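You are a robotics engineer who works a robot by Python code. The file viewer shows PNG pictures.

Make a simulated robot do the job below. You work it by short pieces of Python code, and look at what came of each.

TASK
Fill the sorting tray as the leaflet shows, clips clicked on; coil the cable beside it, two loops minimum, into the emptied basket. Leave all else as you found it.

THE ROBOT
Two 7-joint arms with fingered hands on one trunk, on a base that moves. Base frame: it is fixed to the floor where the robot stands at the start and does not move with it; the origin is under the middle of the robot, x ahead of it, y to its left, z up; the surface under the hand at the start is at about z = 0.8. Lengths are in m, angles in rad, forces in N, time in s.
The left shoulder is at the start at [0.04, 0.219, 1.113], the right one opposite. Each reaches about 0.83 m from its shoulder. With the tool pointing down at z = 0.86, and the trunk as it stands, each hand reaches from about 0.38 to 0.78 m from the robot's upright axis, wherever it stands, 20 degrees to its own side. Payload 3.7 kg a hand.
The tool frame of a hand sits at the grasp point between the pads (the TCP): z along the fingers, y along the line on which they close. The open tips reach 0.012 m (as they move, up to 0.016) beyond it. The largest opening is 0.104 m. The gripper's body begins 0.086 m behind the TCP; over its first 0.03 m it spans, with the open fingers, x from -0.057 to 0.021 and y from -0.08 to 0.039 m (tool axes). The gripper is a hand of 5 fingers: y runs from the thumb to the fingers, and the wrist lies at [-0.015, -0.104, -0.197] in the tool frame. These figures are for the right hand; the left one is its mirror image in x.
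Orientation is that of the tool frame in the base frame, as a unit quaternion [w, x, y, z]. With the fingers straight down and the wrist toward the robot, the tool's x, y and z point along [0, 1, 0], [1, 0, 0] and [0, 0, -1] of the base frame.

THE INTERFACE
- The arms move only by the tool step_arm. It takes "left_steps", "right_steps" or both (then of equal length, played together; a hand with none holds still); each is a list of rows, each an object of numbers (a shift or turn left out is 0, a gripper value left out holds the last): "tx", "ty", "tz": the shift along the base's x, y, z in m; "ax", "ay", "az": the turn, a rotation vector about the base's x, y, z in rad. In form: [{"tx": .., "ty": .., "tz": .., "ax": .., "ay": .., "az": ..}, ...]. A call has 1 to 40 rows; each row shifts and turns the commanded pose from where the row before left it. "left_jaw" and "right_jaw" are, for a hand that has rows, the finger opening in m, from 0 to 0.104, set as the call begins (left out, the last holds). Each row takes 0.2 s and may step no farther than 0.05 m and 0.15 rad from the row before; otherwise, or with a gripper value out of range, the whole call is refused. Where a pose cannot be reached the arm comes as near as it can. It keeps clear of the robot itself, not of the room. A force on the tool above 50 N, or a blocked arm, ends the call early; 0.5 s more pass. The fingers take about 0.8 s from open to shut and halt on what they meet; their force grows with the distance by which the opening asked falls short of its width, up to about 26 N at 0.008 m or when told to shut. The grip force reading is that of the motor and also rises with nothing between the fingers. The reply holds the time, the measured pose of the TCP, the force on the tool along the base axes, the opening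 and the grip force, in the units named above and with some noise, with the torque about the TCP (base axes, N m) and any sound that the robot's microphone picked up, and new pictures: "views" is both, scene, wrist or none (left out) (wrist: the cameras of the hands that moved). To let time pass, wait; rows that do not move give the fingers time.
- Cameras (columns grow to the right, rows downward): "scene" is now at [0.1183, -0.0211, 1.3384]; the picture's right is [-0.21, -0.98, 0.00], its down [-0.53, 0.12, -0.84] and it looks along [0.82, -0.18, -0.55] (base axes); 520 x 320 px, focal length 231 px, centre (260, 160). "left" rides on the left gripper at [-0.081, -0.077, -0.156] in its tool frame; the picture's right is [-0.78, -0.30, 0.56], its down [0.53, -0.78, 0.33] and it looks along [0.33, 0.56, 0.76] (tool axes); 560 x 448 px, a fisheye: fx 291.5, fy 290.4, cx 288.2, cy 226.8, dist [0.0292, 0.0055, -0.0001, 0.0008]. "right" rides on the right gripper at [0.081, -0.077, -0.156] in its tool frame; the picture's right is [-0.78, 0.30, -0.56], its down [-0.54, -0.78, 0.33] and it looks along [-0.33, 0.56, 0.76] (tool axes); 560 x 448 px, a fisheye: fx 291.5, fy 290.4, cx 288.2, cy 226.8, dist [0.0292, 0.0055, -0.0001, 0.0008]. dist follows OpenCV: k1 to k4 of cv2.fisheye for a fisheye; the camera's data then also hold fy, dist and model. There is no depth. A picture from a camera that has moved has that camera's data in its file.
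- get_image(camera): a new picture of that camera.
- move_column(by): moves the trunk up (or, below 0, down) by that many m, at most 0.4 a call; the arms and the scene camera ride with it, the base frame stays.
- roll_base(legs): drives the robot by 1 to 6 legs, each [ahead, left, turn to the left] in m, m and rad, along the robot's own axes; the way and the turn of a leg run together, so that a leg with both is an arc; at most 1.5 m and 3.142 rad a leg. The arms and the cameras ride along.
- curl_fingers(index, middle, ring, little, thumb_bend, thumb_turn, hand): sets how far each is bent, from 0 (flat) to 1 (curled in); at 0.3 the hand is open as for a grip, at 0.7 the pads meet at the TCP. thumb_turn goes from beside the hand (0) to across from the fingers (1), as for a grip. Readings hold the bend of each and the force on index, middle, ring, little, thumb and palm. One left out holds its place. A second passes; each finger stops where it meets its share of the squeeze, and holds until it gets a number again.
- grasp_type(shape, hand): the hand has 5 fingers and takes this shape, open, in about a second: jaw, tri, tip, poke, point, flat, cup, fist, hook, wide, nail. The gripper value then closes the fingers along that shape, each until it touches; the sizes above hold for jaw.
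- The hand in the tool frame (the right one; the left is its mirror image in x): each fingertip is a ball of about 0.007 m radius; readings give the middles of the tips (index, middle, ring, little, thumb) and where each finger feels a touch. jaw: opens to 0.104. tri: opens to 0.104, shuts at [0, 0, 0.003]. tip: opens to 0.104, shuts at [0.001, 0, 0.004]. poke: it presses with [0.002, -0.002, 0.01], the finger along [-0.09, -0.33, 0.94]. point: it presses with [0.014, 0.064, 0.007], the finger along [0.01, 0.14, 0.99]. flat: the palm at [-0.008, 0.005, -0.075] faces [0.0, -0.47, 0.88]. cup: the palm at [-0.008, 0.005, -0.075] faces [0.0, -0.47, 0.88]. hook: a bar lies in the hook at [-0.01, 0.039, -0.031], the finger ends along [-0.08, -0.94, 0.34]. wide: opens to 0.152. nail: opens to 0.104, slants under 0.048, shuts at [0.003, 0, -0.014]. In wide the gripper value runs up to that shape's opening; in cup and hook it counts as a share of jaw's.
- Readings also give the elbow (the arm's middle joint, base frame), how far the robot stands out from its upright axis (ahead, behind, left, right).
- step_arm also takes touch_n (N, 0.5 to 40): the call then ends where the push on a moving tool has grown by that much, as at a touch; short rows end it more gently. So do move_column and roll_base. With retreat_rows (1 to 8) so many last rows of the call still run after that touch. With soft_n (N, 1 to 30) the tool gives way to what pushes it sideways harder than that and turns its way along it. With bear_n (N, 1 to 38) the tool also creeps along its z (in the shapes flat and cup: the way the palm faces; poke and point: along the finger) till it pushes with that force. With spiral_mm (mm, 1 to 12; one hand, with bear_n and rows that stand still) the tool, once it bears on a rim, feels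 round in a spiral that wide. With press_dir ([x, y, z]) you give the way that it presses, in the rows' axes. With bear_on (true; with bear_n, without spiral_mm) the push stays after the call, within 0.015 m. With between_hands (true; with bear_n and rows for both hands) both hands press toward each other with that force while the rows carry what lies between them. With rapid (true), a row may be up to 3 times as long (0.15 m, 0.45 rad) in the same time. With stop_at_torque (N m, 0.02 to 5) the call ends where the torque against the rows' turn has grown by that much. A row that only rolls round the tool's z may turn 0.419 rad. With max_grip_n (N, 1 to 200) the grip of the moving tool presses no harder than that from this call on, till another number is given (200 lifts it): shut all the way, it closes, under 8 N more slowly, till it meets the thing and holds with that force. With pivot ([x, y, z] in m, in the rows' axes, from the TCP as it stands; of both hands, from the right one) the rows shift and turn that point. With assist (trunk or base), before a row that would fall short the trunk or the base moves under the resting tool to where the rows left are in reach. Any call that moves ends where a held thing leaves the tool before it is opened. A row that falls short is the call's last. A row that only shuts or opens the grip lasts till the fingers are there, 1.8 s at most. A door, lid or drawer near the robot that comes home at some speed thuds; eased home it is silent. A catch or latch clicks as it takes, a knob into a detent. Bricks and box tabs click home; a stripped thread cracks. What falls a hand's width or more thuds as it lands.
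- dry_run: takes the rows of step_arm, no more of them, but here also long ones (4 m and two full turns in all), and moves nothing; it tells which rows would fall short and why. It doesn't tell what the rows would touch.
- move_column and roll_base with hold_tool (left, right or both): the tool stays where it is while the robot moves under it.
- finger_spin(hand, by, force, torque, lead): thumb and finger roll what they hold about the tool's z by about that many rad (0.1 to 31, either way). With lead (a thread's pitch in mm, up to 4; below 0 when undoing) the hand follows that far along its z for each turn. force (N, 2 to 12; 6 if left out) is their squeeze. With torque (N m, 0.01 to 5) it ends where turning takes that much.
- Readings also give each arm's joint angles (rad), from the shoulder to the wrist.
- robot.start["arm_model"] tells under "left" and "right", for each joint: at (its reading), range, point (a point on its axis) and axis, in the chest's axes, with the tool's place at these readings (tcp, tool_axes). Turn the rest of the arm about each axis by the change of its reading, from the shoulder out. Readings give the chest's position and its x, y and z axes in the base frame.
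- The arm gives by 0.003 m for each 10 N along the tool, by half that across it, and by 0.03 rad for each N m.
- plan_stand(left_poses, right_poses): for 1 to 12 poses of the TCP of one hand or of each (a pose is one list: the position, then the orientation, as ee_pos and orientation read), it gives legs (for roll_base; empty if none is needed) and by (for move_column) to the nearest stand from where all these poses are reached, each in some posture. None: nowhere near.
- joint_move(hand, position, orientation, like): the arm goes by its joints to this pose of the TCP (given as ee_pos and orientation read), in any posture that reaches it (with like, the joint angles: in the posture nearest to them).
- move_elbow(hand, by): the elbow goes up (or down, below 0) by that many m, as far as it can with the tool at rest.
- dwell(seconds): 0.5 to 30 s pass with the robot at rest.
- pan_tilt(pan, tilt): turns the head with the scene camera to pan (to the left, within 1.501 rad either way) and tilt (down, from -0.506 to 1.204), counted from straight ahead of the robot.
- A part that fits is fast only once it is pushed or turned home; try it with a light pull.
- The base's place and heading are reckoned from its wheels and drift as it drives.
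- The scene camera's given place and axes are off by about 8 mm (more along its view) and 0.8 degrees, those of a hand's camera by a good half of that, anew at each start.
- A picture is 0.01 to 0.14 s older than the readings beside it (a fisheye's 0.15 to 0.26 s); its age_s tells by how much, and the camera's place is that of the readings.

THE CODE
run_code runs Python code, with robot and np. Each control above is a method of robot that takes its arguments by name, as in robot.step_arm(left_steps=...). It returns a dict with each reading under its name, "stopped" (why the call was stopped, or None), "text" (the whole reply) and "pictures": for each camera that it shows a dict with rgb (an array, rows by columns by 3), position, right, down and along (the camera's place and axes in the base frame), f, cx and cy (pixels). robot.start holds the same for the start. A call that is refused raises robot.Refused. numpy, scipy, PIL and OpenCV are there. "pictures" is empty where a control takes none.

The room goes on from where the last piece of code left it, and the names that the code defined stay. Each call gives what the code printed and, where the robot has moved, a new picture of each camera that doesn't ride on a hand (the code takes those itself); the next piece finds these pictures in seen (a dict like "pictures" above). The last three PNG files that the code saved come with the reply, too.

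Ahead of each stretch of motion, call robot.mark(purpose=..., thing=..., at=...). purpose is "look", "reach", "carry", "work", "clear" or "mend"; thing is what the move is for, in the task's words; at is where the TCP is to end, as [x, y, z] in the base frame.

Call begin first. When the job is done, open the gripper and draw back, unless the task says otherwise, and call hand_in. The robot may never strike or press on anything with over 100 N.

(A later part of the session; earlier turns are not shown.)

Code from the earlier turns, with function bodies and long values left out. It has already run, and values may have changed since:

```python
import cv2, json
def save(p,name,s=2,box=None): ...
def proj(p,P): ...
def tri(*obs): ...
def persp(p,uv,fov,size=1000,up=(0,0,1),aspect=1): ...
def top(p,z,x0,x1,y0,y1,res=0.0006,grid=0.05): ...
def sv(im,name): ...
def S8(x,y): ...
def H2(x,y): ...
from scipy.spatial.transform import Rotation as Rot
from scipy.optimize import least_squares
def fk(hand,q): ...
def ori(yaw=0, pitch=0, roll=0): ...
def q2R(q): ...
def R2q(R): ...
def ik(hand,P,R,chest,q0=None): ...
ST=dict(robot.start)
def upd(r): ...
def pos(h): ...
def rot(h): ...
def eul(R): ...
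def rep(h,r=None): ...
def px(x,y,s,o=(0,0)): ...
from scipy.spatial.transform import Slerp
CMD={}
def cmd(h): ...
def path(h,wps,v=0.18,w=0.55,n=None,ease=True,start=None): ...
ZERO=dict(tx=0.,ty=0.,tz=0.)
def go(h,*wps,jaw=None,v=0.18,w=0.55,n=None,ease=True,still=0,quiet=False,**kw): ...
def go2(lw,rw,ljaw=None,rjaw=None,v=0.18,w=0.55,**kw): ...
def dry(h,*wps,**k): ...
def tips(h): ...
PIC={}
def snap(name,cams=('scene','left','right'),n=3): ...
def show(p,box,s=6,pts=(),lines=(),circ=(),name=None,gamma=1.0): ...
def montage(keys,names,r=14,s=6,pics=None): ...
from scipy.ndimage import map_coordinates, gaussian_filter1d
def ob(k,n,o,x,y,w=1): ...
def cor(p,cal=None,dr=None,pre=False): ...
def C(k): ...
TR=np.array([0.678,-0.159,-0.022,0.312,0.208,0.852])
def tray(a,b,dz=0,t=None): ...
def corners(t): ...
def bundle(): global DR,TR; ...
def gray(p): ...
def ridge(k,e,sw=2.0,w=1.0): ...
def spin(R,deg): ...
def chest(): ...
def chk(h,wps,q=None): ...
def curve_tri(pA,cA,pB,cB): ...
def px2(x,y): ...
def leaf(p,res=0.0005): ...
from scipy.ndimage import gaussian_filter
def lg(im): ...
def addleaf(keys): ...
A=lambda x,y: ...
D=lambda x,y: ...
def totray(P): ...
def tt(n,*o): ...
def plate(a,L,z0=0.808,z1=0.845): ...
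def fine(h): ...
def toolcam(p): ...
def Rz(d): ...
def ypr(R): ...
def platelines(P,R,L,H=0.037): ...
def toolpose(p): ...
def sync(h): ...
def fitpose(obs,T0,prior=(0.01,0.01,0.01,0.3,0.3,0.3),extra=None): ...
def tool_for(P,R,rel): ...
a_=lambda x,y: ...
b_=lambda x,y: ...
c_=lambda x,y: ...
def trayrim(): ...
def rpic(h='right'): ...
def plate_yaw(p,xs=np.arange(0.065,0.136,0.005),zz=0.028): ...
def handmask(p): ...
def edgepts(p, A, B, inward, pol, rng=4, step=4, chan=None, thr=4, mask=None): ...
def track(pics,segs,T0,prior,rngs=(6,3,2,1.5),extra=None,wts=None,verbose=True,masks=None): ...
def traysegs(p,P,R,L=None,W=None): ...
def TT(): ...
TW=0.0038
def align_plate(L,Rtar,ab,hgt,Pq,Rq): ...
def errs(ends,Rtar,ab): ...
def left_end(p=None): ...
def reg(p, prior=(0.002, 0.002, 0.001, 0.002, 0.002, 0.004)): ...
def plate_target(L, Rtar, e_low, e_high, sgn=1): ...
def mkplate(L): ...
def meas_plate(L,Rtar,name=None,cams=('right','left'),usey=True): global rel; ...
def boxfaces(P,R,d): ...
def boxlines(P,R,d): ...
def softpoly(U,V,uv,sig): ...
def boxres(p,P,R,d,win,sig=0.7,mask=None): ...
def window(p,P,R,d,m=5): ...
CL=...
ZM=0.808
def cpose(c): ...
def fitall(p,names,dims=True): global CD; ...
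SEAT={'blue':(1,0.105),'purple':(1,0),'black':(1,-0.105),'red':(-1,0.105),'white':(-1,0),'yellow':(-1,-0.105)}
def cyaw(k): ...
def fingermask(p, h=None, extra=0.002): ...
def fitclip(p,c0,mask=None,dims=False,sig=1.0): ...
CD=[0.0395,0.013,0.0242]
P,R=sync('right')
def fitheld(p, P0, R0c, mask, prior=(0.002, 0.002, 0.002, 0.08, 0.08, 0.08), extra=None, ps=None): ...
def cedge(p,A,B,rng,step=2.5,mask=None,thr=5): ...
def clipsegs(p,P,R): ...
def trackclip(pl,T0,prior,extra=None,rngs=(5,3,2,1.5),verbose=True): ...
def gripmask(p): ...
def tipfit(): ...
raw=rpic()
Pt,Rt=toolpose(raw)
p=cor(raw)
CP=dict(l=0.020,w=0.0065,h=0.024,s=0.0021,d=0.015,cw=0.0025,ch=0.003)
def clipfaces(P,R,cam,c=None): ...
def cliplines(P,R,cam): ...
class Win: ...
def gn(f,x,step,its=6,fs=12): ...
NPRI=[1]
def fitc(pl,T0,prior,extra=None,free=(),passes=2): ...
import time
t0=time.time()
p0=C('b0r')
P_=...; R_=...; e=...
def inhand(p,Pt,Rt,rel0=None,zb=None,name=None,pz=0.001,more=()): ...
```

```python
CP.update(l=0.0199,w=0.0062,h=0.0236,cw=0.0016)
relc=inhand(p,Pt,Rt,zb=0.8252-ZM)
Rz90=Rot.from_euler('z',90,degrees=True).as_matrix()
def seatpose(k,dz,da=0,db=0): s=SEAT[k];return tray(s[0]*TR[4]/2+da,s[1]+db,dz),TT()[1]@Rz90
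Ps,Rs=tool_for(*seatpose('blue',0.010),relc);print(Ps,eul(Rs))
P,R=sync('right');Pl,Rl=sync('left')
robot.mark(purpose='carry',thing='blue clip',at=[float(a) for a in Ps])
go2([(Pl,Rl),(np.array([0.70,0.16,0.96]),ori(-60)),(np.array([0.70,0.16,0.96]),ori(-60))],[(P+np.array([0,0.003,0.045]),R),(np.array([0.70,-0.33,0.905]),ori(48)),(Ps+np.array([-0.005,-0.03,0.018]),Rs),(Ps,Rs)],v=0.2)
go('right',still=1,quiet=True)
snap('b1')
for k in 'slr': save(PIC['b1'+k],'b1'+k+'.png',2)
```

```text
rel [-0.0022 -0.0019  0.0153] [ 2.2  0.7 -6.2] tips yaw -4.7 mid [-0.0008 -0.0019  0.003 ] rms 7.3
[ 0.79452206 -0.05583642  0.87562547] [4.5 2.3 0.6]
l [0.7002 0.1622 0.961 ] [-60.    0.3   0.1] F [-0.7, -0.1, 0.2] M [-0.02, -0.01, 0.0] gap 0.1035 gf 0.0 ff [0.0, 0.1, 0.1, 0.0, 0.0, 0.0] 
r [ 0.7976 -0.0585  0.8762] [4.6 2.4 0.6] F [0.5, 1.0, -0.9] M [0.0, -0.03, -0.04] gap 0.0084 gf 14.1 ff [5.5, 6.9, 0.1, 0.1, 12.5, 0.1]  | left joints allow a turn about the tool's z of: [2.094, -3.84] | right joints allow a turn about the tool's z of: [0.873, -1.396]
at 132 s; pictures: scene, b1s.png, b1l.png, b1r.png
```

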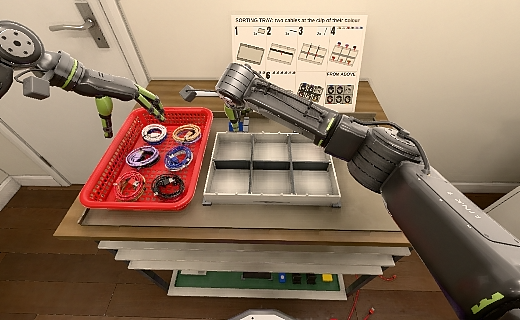

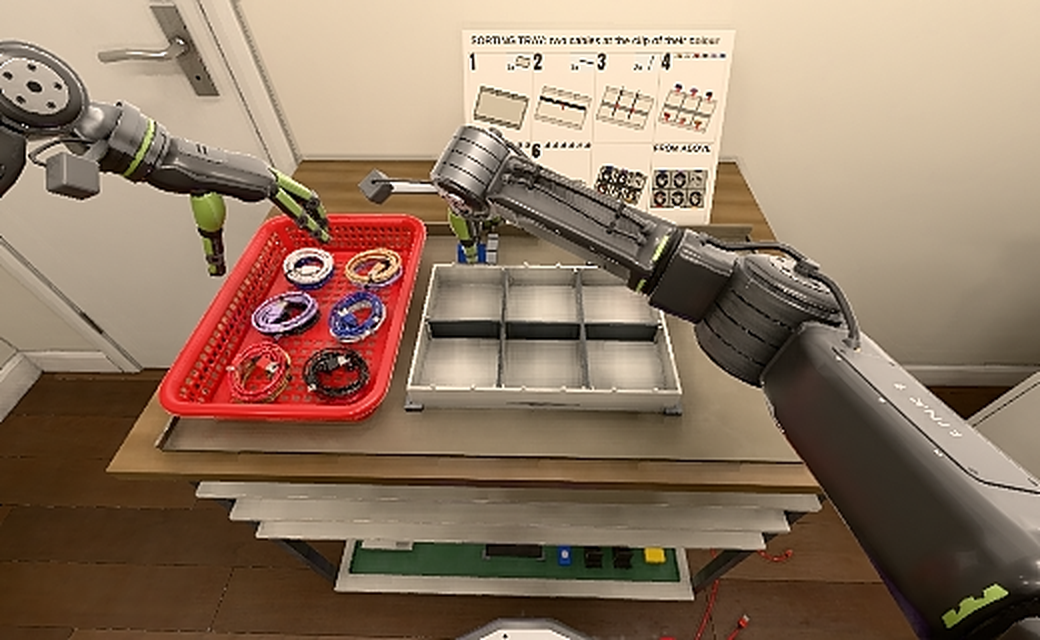

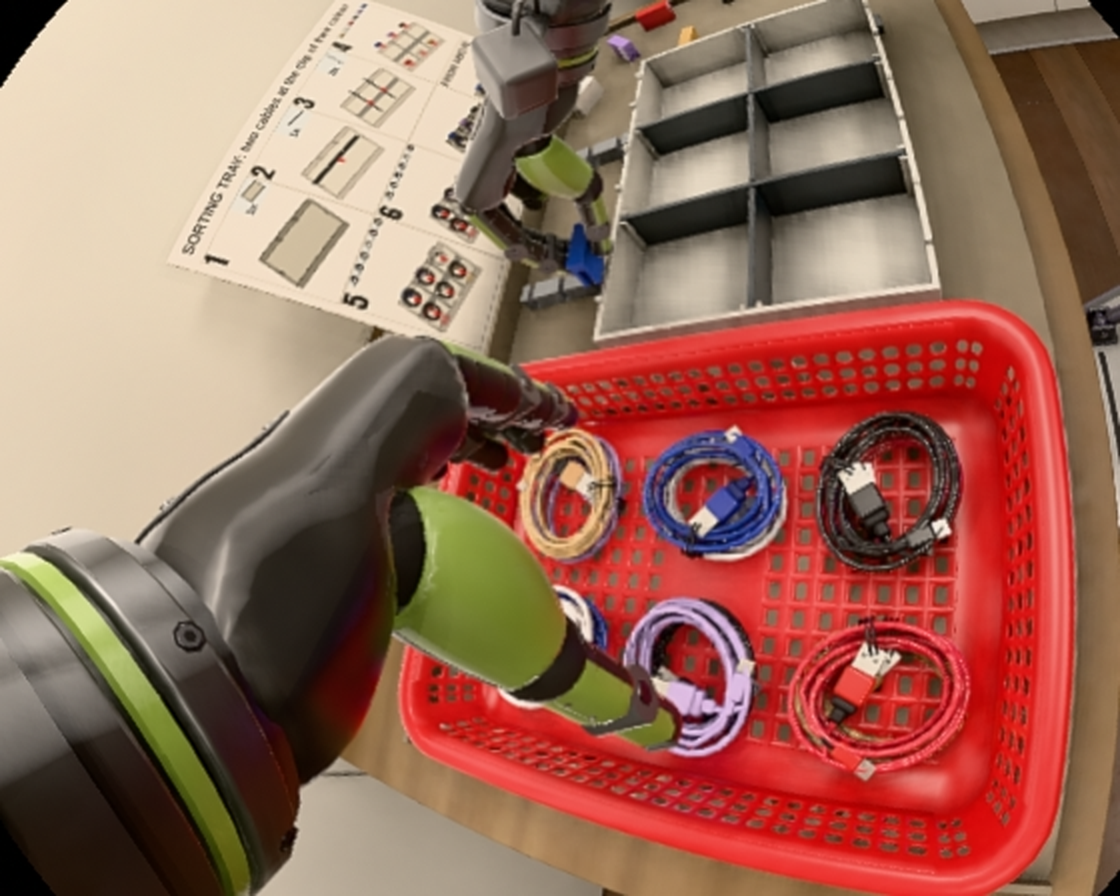

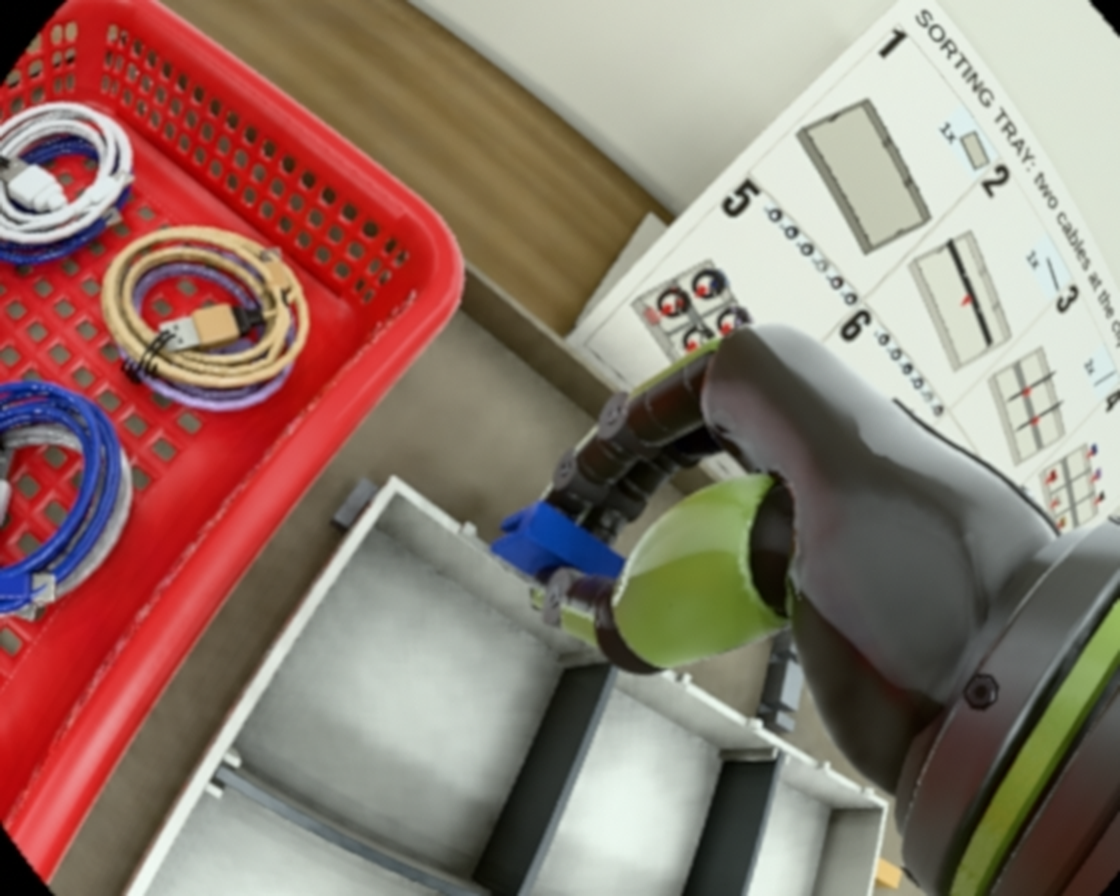

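```python
def othermask(p):
    # hide thumb and fingers of the right hand where they lie in front of the clip, for the other cameras
    m=np.ones(p['rgb'].shape[:2],np.uint8);P,R=pos('right'),rot('right');T=np.array(ST['right_fingertips']);cy=(R.T@(p['position']-P))[1]
    for i in ((4,) if cy<0 else (0,1)):
        d=np.array([0,0.45,-1.]) if i<4 else np.array([0.,-0.2,-1.]);d/=np.linalg.norm(d)
        for s in np.arange(0,0.04,0.002):
            c=P+R@(T[i]+d*s);uv=proj(p,c);rad=(0.0075+s*0.12)/np.linalg.norm(c-p['position'])*p['f']
            cv2.circle(m,(int(round(uv[0]*16)),int(round(uv[1]*16))),int(round(rad*16)),0,-1,8,4)
    return m
def nubs(k):
    s=SEAT[k];return [tray(s[0]*TR[4]/2,s[1]+e*0.0235,0.004) for e in(1,-1)]
def meas_clip(k,name='z.png',cams=('left','scene')):
    global relc
    raw=rpic();Pt,Rt=toolpose(raw);pr=reg(cor(raw));ot=[reg(cor(rpic(c))) for c in cams];sync('right')
    # the tool as the registered camera sees it
    pc=cor(raw);B0=np.stack([pc[a] for a in('right','down','along')],1);B1=np.stack([pr[a] for a in('right','down','along')],1);dR=B1@B0.T
    Pt2=pr['position']+dR@(Pt-pc['position']);Rt2=dR@Rt
    relc=inhand(pr,Pt2,Rt2,rel0=relc,pz=0.0015,more=[(q,othermask(q)) for q in ot])
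    P,R=Pt2+Rt2@relc[0],Rt2@relc[1];Pz,Rs=seatpose(k,0);Rq=TT()[1]
    e=Rq.T@(P-Pz);print('reg',[q['regoff'].tolist() for q in [pr]+ot],'\nclip bottom from seat (a,b,z) mm',np.round(e*1000,1),'rot(a,b,z)',np.round(Rq.T@Rot.from_matrix(R@Rs.T).as_rotvec(degrees=True),1))
    if name:
        wall=[[tray(SEAT[k][0]*TR[4]/2,SEAT[k][1]+b,0) for b in(-0.05,0.05)]]
        ims=[show(pr,(220,225,330,315),8,lines=cliplines(P,R,pr['position'])+wall,pts=nubs(k))]
        for q in ot:
            u,v=proj(q,P+R[:,2]*0.008).astype(int);n=24 if q['cam']=='left' else 18
            ims.append(cv2.resize(show(q,(u-n,v-n,u+n,v+n),360//(2*n)+1,lines=cliplines(P,R,q['position'])+wall,pts=nubs(k)),(360,360)))
        while len(ims)<3: ims.append(np.zeros((360,360,3),np.uint8))
        sv(np.hstack([ims[0],np.vstack(ims[1:])]),name)
    return P,R,Pt2-Pt,dR
P,R,dP,dR=meas_clip('blue');print(dP,ST['right_fingertips'])
```

```text
rel [-0.0023 -0.0016  0.0162] [ 1.7 -1.5 -3.3] tips yaw -6.4 mid [-0.0002 -0.002   0.0031] rms 12.4
reg [[-0.0016, -0.0003, -0.0002], [-0.0024, 0.0014, -0.001], [-0.0001, 0.0002, -0.0005]] 
clip bottom from seat (a,b,z) mm [ 2.7 -3.1 10.3] rot(a,b,z) [ 2.1 -0.4  3.1]
[1.49964449e-03 4.44897162e-04 9.80944805e-05] [[0.0079, 0.0103, 0.0027], [-0.0081, 0.0085, 0.004], [-0.0247, -0.0034, -0.0648], [-0.0364, -0.0056, -0.0706], [-0.0004, -0.0134, 0.0028]]
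at 132 s; pictures: z.png
```

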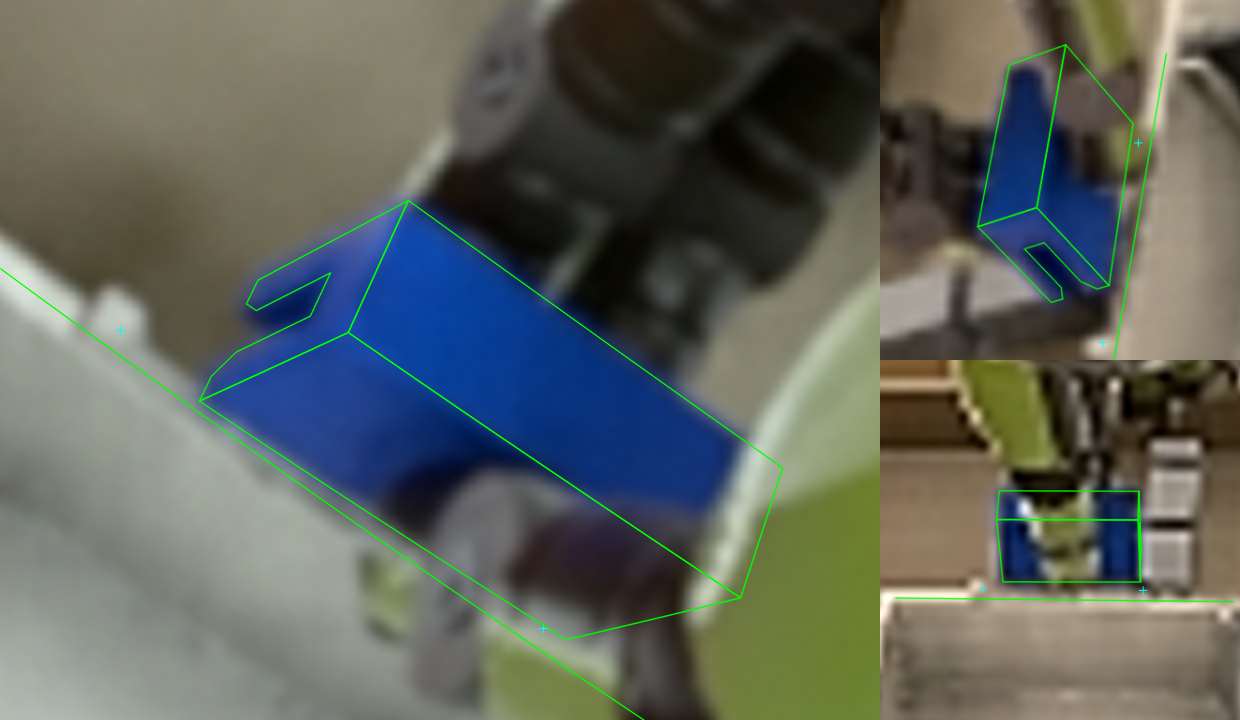

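```python
def nudge(k,P,R,dz,rotw=(1,1,1),da=0,db=0,**kw):
    # shift the hand so that the clip (seen at P,R) comes over its seat at height dz
    Pz,Rs=seatpose(k,dz,da,db);Pt,Rt=sync('right');Rq=TT()[1]
    rv=Rq@(np.array(rotw)*(Rq.T@Rot.from_matrix(Rs@R.T).as_rotvec()));D=Rot.from_rotvec(rv).as_matrix()
    Pn=Pz+D@(Pt+dP-P)-dP
    kw.setdefault('v',0.02);kw.setdefault('still',1)
    return go('right',(Pn,D@Rt),**kw)
nudge('blue',P,R,0.0055,rotw=(0.6,0.6,0.6))
P,R,dP,dR=meas_clip('blue')
```

```text
r [ 0.7946 -0.0553  0.8711] [ 2.8  2.  -0.8] F [0.0, -0.4, -0.2] M [-0.01, 0.02, 0.01] gap 0.0084 gf 13.9 ff [5.6, 7.0, 0.0, 0.0, 12.5, 0.1]  | right joints allow a turn about the tool's z of: [0.698, -1.396]
rel [-0.0021 -0.0012  0.0157] [ 0.5 -1.9 -2.1] tips yaw -6.4 mid [-0.0002 -0.002   0.0031] rms 12.2
reg [[-0.001, -0.0001, 0.0001], [-0.0027, 0.0008, -0.0027], [-0.0006, 0.0, -0.0]] 
clip bottom from seat (a,b,z) mm [0.1 0.3 5.3] rot(a,b,z) [ 1.2 -1.4  2.8]
at 133 s; pictures: scene, z.png
```

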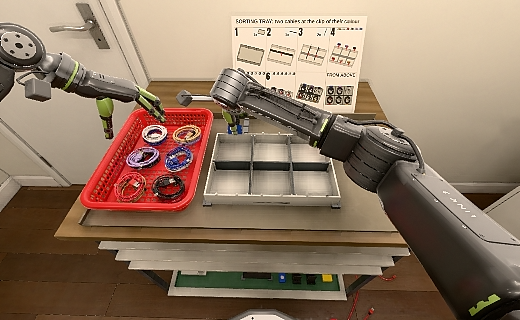

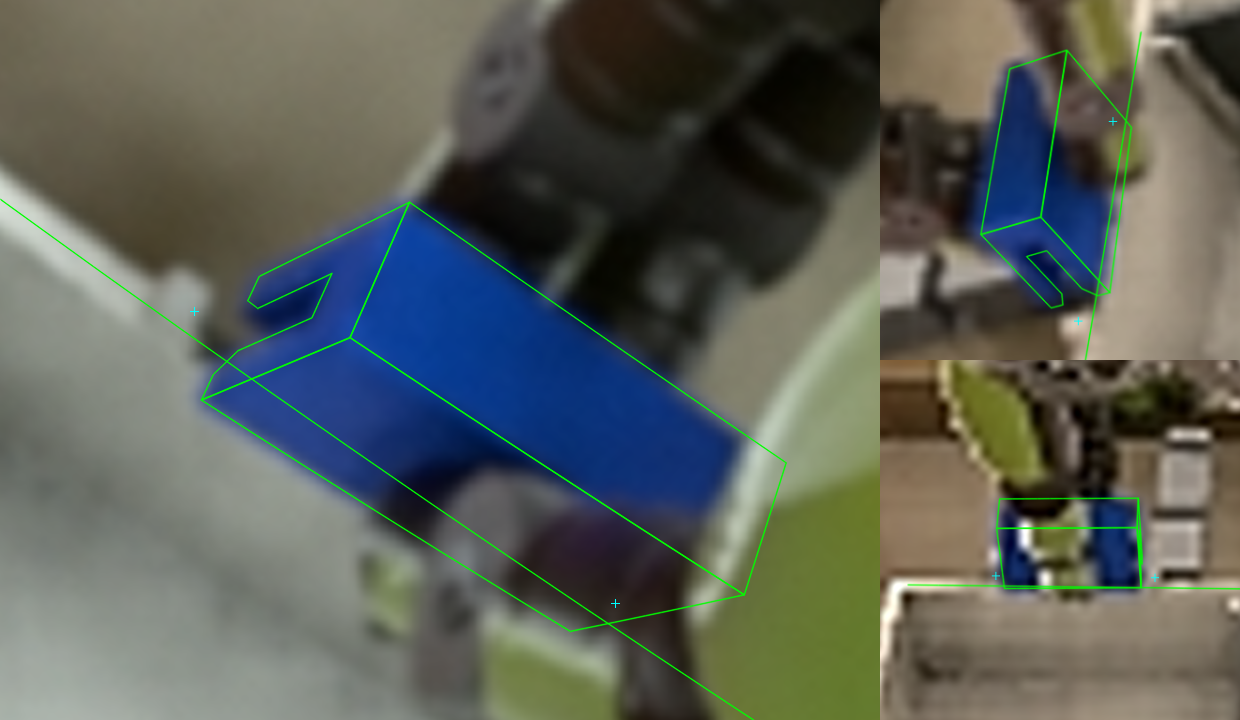

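```python
Pt,Rt=sync('right');z0=Pt[2]
robot.mark(purpose='work',thing='blue clip',at=[float(Pt[0]),float(Pt[1]),float(z0-0.0205)])
r=go('right',(Pt+np.array([0,0,-0.023]),Rot.from_euler('z',-1,degrees=True).as_matrix()@Rt),v=0.02,touch_n=8,still=1)
print(r['text'][:400],r.get('heard'),z0-pos('right')[2])
P,R,dP,dR=meas_clip('blue')
```

```text
r [ 0.7952 -0.0567  0.867 ] [ 2.4  2.3 -0.9] F [0.0, -0.7, 2.7] M [0.02, 0.04, -0.05] gap 0.0088 gf 14.0 ff [6.2, 7.4, 0.1, 0.1, 13.7, 0.0]  STOP:stopped in row 5 (right hand): the force on the tool changed by as much as was asked; the commanded pose now lies on the row's line, as far along as the tool got | right joints allow a turn about the tool's z of: [0.698, -1.396] | stopped in row 5 (right hand): the force on the tool changed by as much as was asked; the commanded pose now lies on the row's line, as far along as the tool got
clock: 134.0
left_ee_pos: [0.7002, 0.1621, 0.9611]
left_orientation: [0.002, 0.966, 0.259, 0.001]
left_force: [0.3, 0.0, 0.4]
left_moment: [-0.01, 0.03, 0.0]
left_finger_gap: 0.1035
left_grasp_force: 0.1
left_shape: jaw
left_bend: [0.3, 0.3, 0.3, 0.3, 0.3, 0.97]
left_finger forces: [0.0, 0.1, 0.0, 0.0, 0.0, 0.1]
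left_fingertips: [[-0.0061, 0.0587, 0.0029], [0.0113, 0.0589, 0.0034], [0.0278, 0.0598 None 0.0042747934577673785
rel [-0.0026 -0.0018  0.0151] [ 0.4 -0.1 -3.7] tips yaw 1.0 mid [ 0.0002 -0.0023  0.0031] rms 12.6
reg [[0.0002, -0.0005, 0.0003], [-0.003, 0.0015, -0.0004], [-0.0002, 0.0001, 0.0001]] 
clip bottom from seat (a,b,z) mm [0.  0.5 0.3] rot(a,b,z) [-0.6 -1.8  0.6]
at 134 s; pictures: scene, z.png
```

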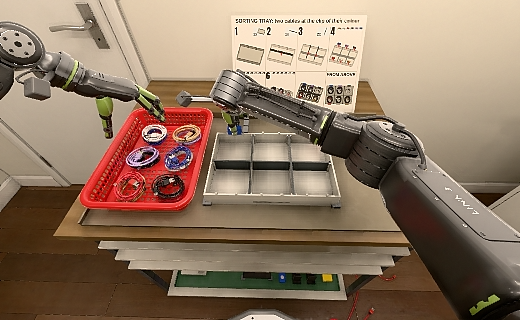

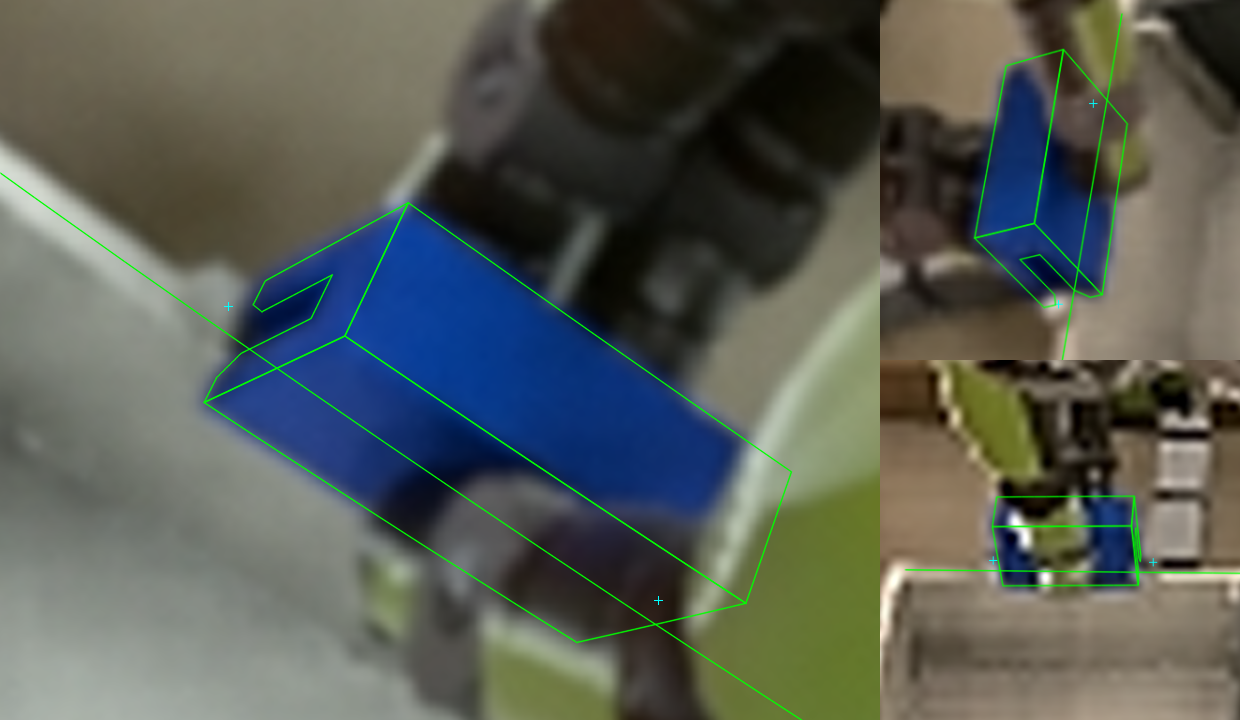

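```python
snap('b2',n=6)
pr=reg(C('b2r'));pl=reg(C('b2l'))
edges=[[tray(TR[4]/2+o,0.105+b,0) for b in(-0.05,0.05)] for o in(-TW/2,TW/2)]
print(TW)
a=show(pr,(228,240,284,290),14,gamma=0.7);b=show(pr,(228,240,284,290),14,gamma=0.7,lines=edges+cliplines(P,R,pr['position']))
sv(np.hstack([a,b]),'z.png')
u,v=proj(pl,P+R[:,0]*0.02).astype(int)
a=show(pl,(u-16,v-18,u+16,v+14),24,gamma=0.7);b=show(pl,(u-16,v-18,u+16,v+14),24,gamma=0.7,lines=edges+cliplines(P,R,pl['position']))
sv(np.hstack([a,b]),'z2.png')
print(ST['right_force'],ST['right_moment'],ST['right_fingertips'],ST['right_touch'])
```

```text
0.0038
[0.0, -0.7, 2.7] [0.02, 0.04, -0.05] [[0.0093, 0.0094, 0.0025], [-0.0082, 0.0097, 0.0026], [-0.0247, -0.0034, -0.0648], [-0.0364, -0.0056, -0.0706], [-0.0001, -0.0141, 0.0036]] [[0.0091, 0.0048, 0.0025], [-0.008, 0.0046, 0.0024], None, None, [0.0005, -0.009, 0.003]]
at 134 s; pictures: z.png, z2.png
```

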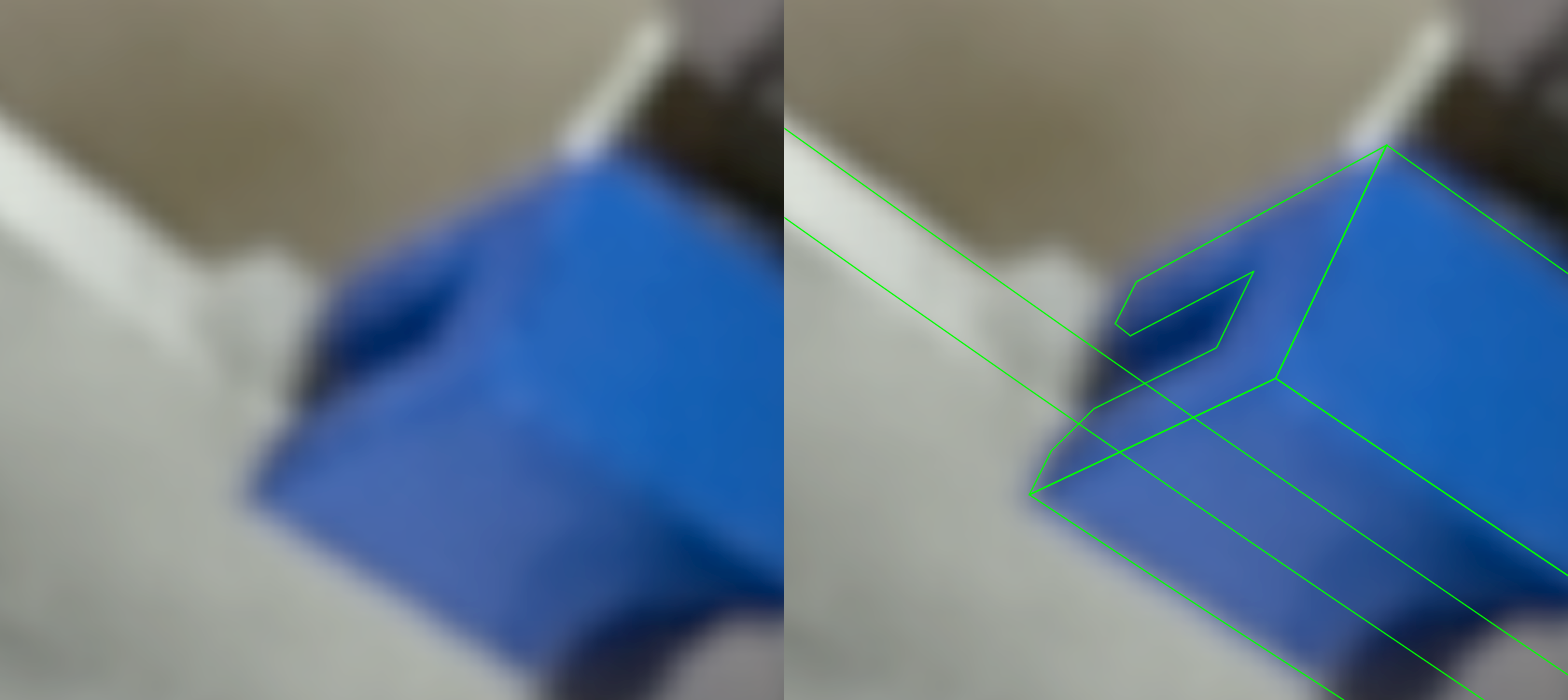

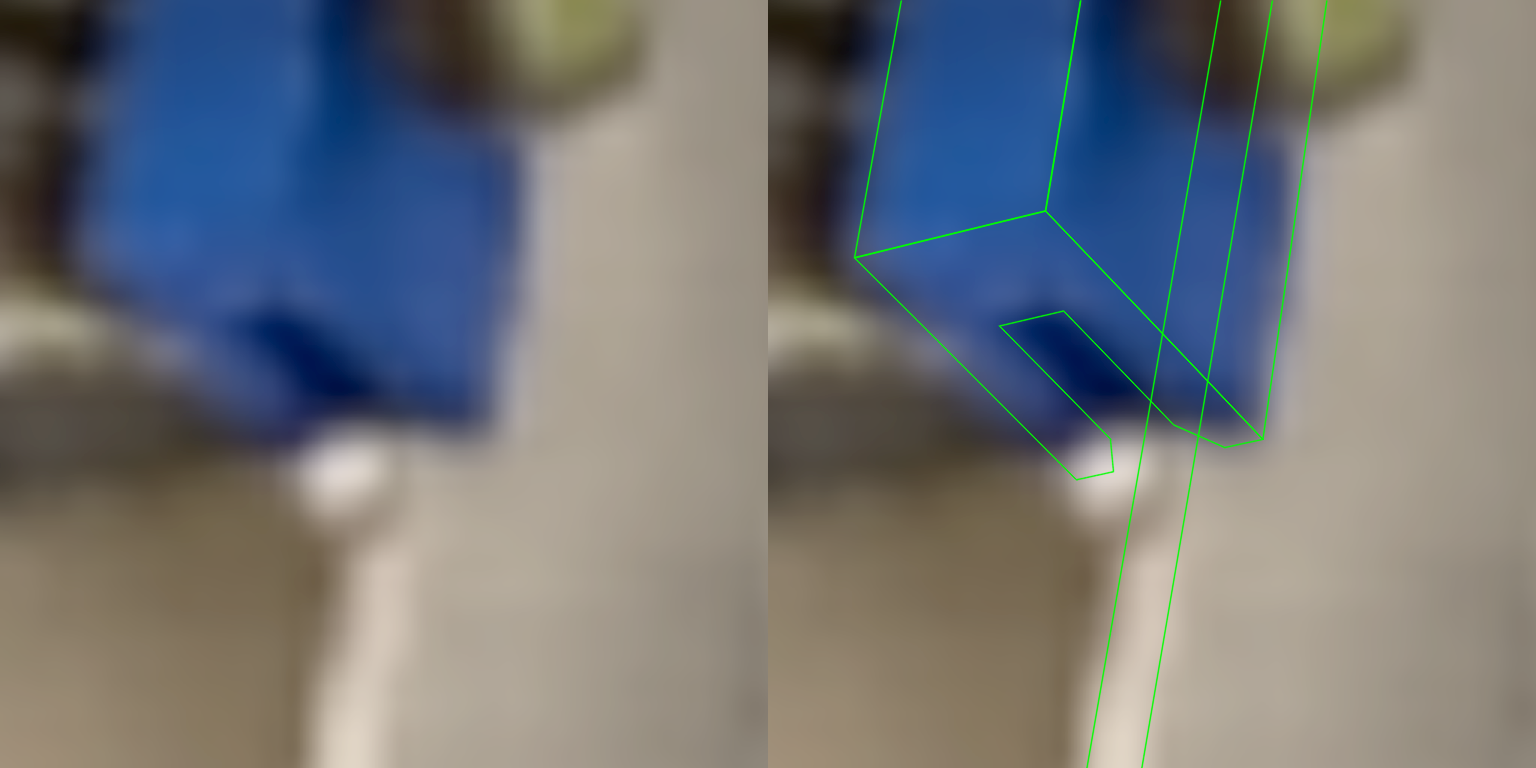

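```python
z0=sync('right')[0][2]
r=go('right',still=2,jaw=0.0,max_grip_n=22,bear_n=16,spiral_mm=2.5)
print(r['text'][:1500],z0-pos('right')[2])
relc_b=relc
P,R,dP,dR=meas_clip('blue')
```

```text
r [ 0.7943 -0.0546  0.8503] [ 1.6  1.  -0.5] F [-1.7, -1.7, 2.8] M [0.01, 0.01, -0.03] gap 0.0075 gf 22.1 ff [9.8, 9.6, 0.1, 0.0, 21.9, 0.1]  STOP:stopped in row 2 (right hand): it sank and bears again, or is held from two sides; the commanded pose is now the measured one | right joints allow a turn about the tool's z of: [0.698, -1.396] | the right tool went since the first touch: [0.0011, 0.0008, -0.0161] | heard: snap | stopped in row 2 (right hand): it sank and bears again, or is held from two sides; the commanded pose is now the measured one
clock: 142.5
left_ee_pos: [0.7003, 0.1618, 0.9611]
left_orientation: [0.001, 0.966, 0.259, 0.001]
left_force: [-0.5, 0.5, -1.0]
left_mean force: [0.06, 0.05, 0.06]
left_moment: [-0.01, 0.0, -0.01]
left_finger_gap: 0.1035
left_grasp_force: 0.2
left_shape: jaw
left_bend: [0.3, 0.3, 0.3, 0.3, 0.3, 0.97]
left_finger forces: [0.1, 0.0, 0.0, 0.1, 0.1, 0.0]
left_fingertips: [[-0.0061, 0.0587, 0.0029], [0.0113, 0.0589, 0.0034], [0.0278, 0.0598, 0.0001], [0.0438, 0.0576, -0.0183], [0.0001, -0.0597, 0.002]]
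left_joint angles: [1.25, 1.033, -0.953, 1.522, 1.754, -1.361, -0.611]
left_elbow: [0.3961, 0.3485, 1.0676]
right_ee_pos: [0.7943, -0.0546, 0.8503]
right_orientation: [0.009, 0.697, 0.717, 0.003]
right_force: [-1.7, -1.7, 2.8]
right_mean force: [-0.16, -0.9, 5.54]
right_moment: [0.01, 0.01, -0.03]
right_finger_gap: 0.0075
right_grasp_force: 22.1
right_shape: tri
right_bend: [0.7, 0.7, 1.0, 1.0, 0.65, 1.0]
right_finger forces: [9.8, 9.6, 0.1, 0.0, 21.9, 0.1]
right_fingertips: [[0.0072, 0.0091, 0.0028], [-0.008, 0.0081, 0.0034], [-0.0247, -0.0034, -0.0648], [-0.0364, -0.0056, -0.0706], [-0.0014, -0.0135, 0.0022]]
right_touch: [[0.0084, 0.0053, 0.0023], [-0.0082, 0.0041, 0.0032], -, -, [-0.0009, -0.0086, 0.0019]]
right_joint angles: [1.293, -0.049, -1.328, 1.059, 0.627, -1.316, 1.073]
right_elbow: [0.5232, -0.3159, 1.0313]
right joints allow a turn about the tool's z of: [0.698, -1.396]
the right tool went since the first touch: [0.0011, 0.0008, -0.0161]
trunk travel left (down, up): [ 0.015769967658510575
rel [-0.0044 -0.002   0.0155] [ 2.   3.  -6.7] tips yaw -3.8 mid [-0.0009 -0.0024  0.0026] rms 13.4
reg [[-0.0013, 0.0001, 0.0002], [-0.0025, 0.0012, -0.0005], [-0.0001, 0.0002, 0.0001]] 
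clip bottom from seat (a,b,z) mm [ -0.3  -0.3 -15.4] rot(a,b,z) [-3.6  1.1 -3.3]
at 142 s; pictures: scene, z.png
```

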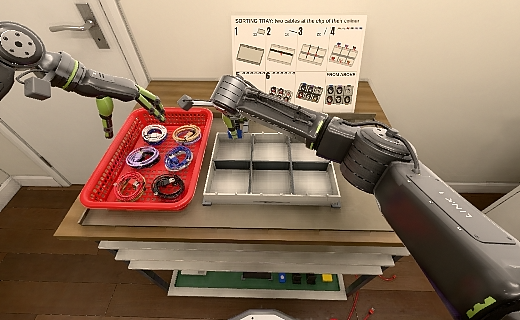

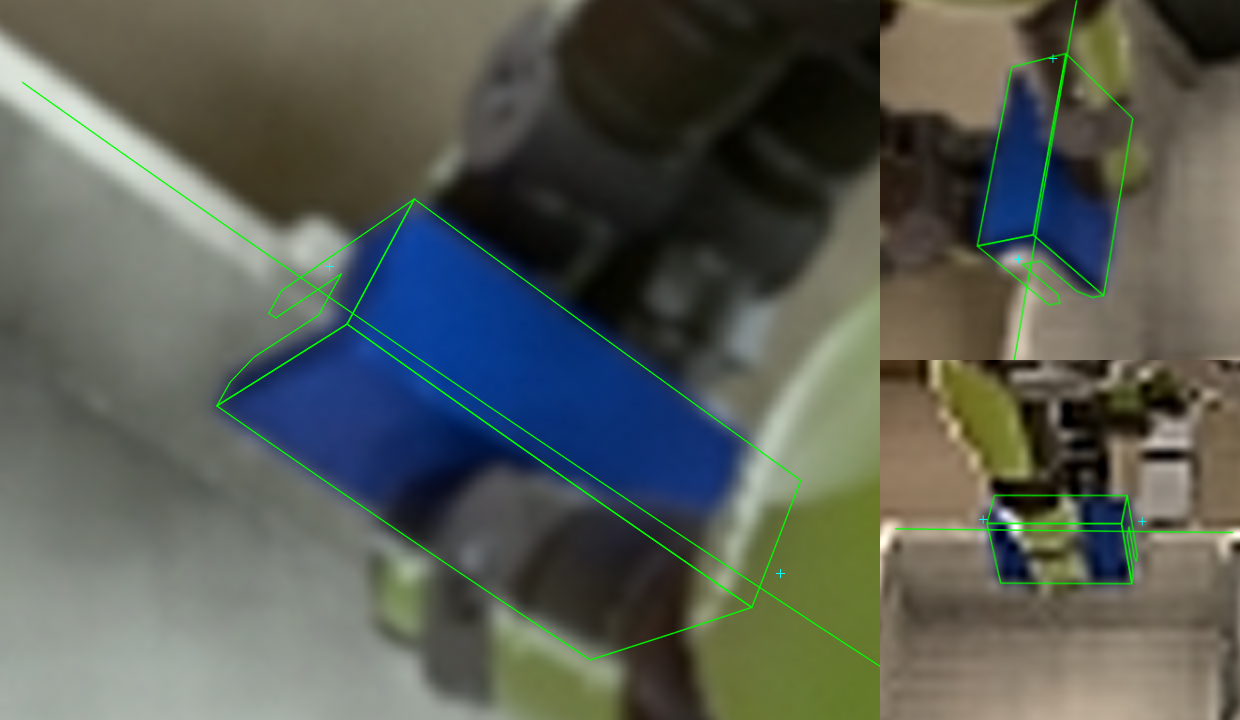

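```python
Pt,Rt=sync('right')
r=go('right',(Pt+np.array([0,0,0.003]),Rt),v=0.008,touch_n=4.5,still=2)
print(pos('right')-Pt,r.get('heard'),r.get('right_mean force'))
P,R,dP,dR=meas_clip('blue')
```

```text
r [ 0.7941 -0.0546  0.8507] [ 1.6  1.  -0.5] F [-1.4, -1.0, -2.5] M [0.0, 0.02, -0.04] gap 0.0074 gf 21.6 ff [10.0, 9.4, 0.1, 0.0, 20.4, 0.0]  | right joints allow a turn about the tool's z of: [0.698, -1.396]
[ 2.69099505e-04 -8.26103663e-04  1.05297179e-05] None [-1.5, -0.75, -3.05]
rel [-0.0048 -0.0031  0.0146] [ 2.4  4.2 -8.5] tips yaw -4.1 mid [-0.0009 -0.0025  0.0029] rms 13.0
reg [[-0.0011, 0.0001, 0.0002], [-0.0023, 0.0017, -0.0011], [0.0, 0.0002, -0.0003]] 
clip bottom from seat (a,b,z) mm [ -1.5  -0.9 -14. ] rot(a,b,z) [-4.9  1.4 -5.1]
at 144 s; pictures: scene, z.png
```

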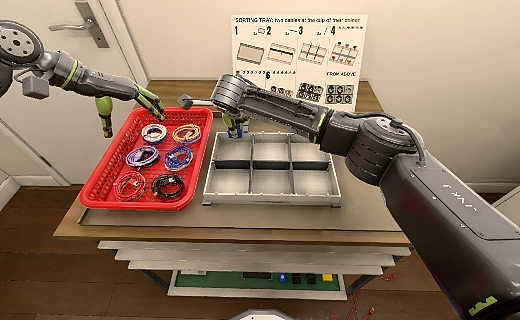

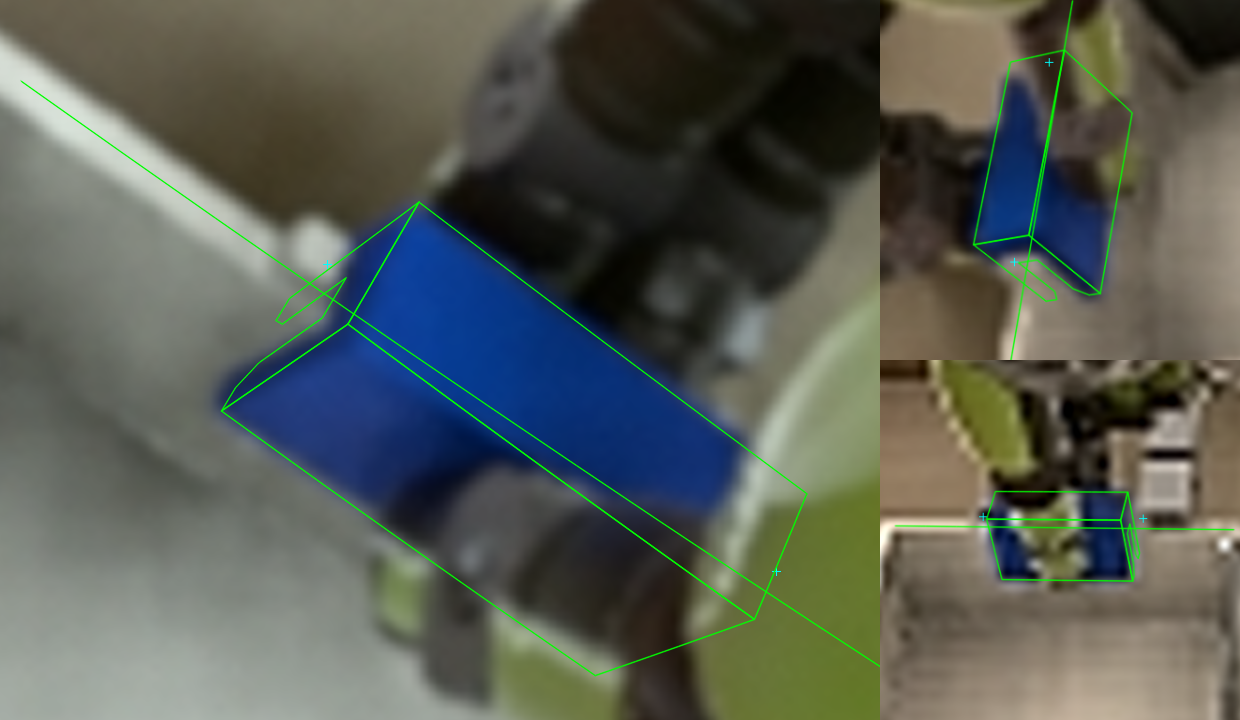

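```python
def go(h,*wps,jaw=None,v=0.18,w=0.55,n=None,ease=True,still=0,pre=0,quiet=False,**kw):
    rows,end=path(h,wps,v,w,n,ease) if wps else ([],cmd(h))
    rows=[dict(ZERO) for _ in range(pre)]+rows+[dict(ZERO) for _ in range(still)]
    a={h+'_steps':rows}
    if jaw is not None: a[h+'_jaw']=jaw
    r=upd(robot.step_arm(**a,**kw))
    if r.get('stopped') or 'bear_n' in kw or 'soft_n' in kw: CMD.pop(h,None)
    else: CMD[h]=end
    if not quiet: rep(h,r)
    return r
def freemask(p):
    m=fingermask(p,extra=0.0005)
    cv2.fillPoly(m,[np.array([(300,330),(302,290),(315,258),(335,240),(420,200),(420,360),(303,345)],np.int32)],0);return m
def look_clip(k,name='z.png'):
    Pt,Rt=sync('right');p=cor(rpic());m=freemask(p)
    c,_=fitclip(p,CL[k],m)
    P,R,e=fitc([(p,m)],cpose(c),(0.003,0.003,0.0001,0.002,0.002,0.1))
    c=[P[0],P[1],np.degrees(np.arctan2(R[1,0],R[0,0]))];print(k,'scene',np.round(CL[k],4),'hand',np.round(c,4),'rms',round(e,1),'in tool',np.round(Rt.T@(P-Pt),4))
    show(p,(200,210,350,340),7,lines=cliplines(P,R,p['position']),name=name);return c
def to_clip(k,roll=0):
    c=CL[k];Rk=ori(cyaw(k),0,roll);P,R=sync('right');Ph=np.array([c[0],c[1],0.858])
    robot.mark(purpose='clear',thing='clip',at=[float(P[0]),float(P[1]),0.89])
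    go('right',jaw=0.03,still=2,quiet=True)
    robot.mark(purpose='reach',thing=k+' clip',at=[c[0],c[1],0.826])
    d=Ph-P;d[2]=0;d/=np.linalg.norm(d)
    return go('right',(P+np.array([0,0,0.032])+d*0.003,R),(np.r_[(P+0.5*(Ph-P))[:2],0.895],Slerp([0,1],Rot.from_matrix([R,Rk]))(0.5).as_matrix()),(Ph+np.array([0,0,0.025])-d*0.012,Rk),(Ph,Rk),v=0.2,still=1)
to_clip('purple')
cc=look_clip('purple')
snap('c0',cams=('left','scene'));p=reg(C('c0l'));u,v=proj(p,tray(0.1056,0.105)).astype(int);show(p,(u-40,v-40,u+40,v+40),8,name='z2.png');
```

```text
r [ 0.8375 -0.4267  0.8574] [36.6  0.1  0.3] F [-0.1, 0.6, 0.3] M [0.0, 0.01, 0.02] gap 0.0304 gf 0.2 ff [0.1, 0.1, 0.1, 0.0, 0.0, 0.1]  | right joints allow a turn about the tool's z of: [2.269, -0.349]
purple scene [  0.8358  -0.4275 -53.4375] hand [  0.8388  -0.4277 -53.0873] rms 5.0 in tool [-0.0013  0.001   0.0507]
at 148 s; pictures: scene, z.png, z2.png
```

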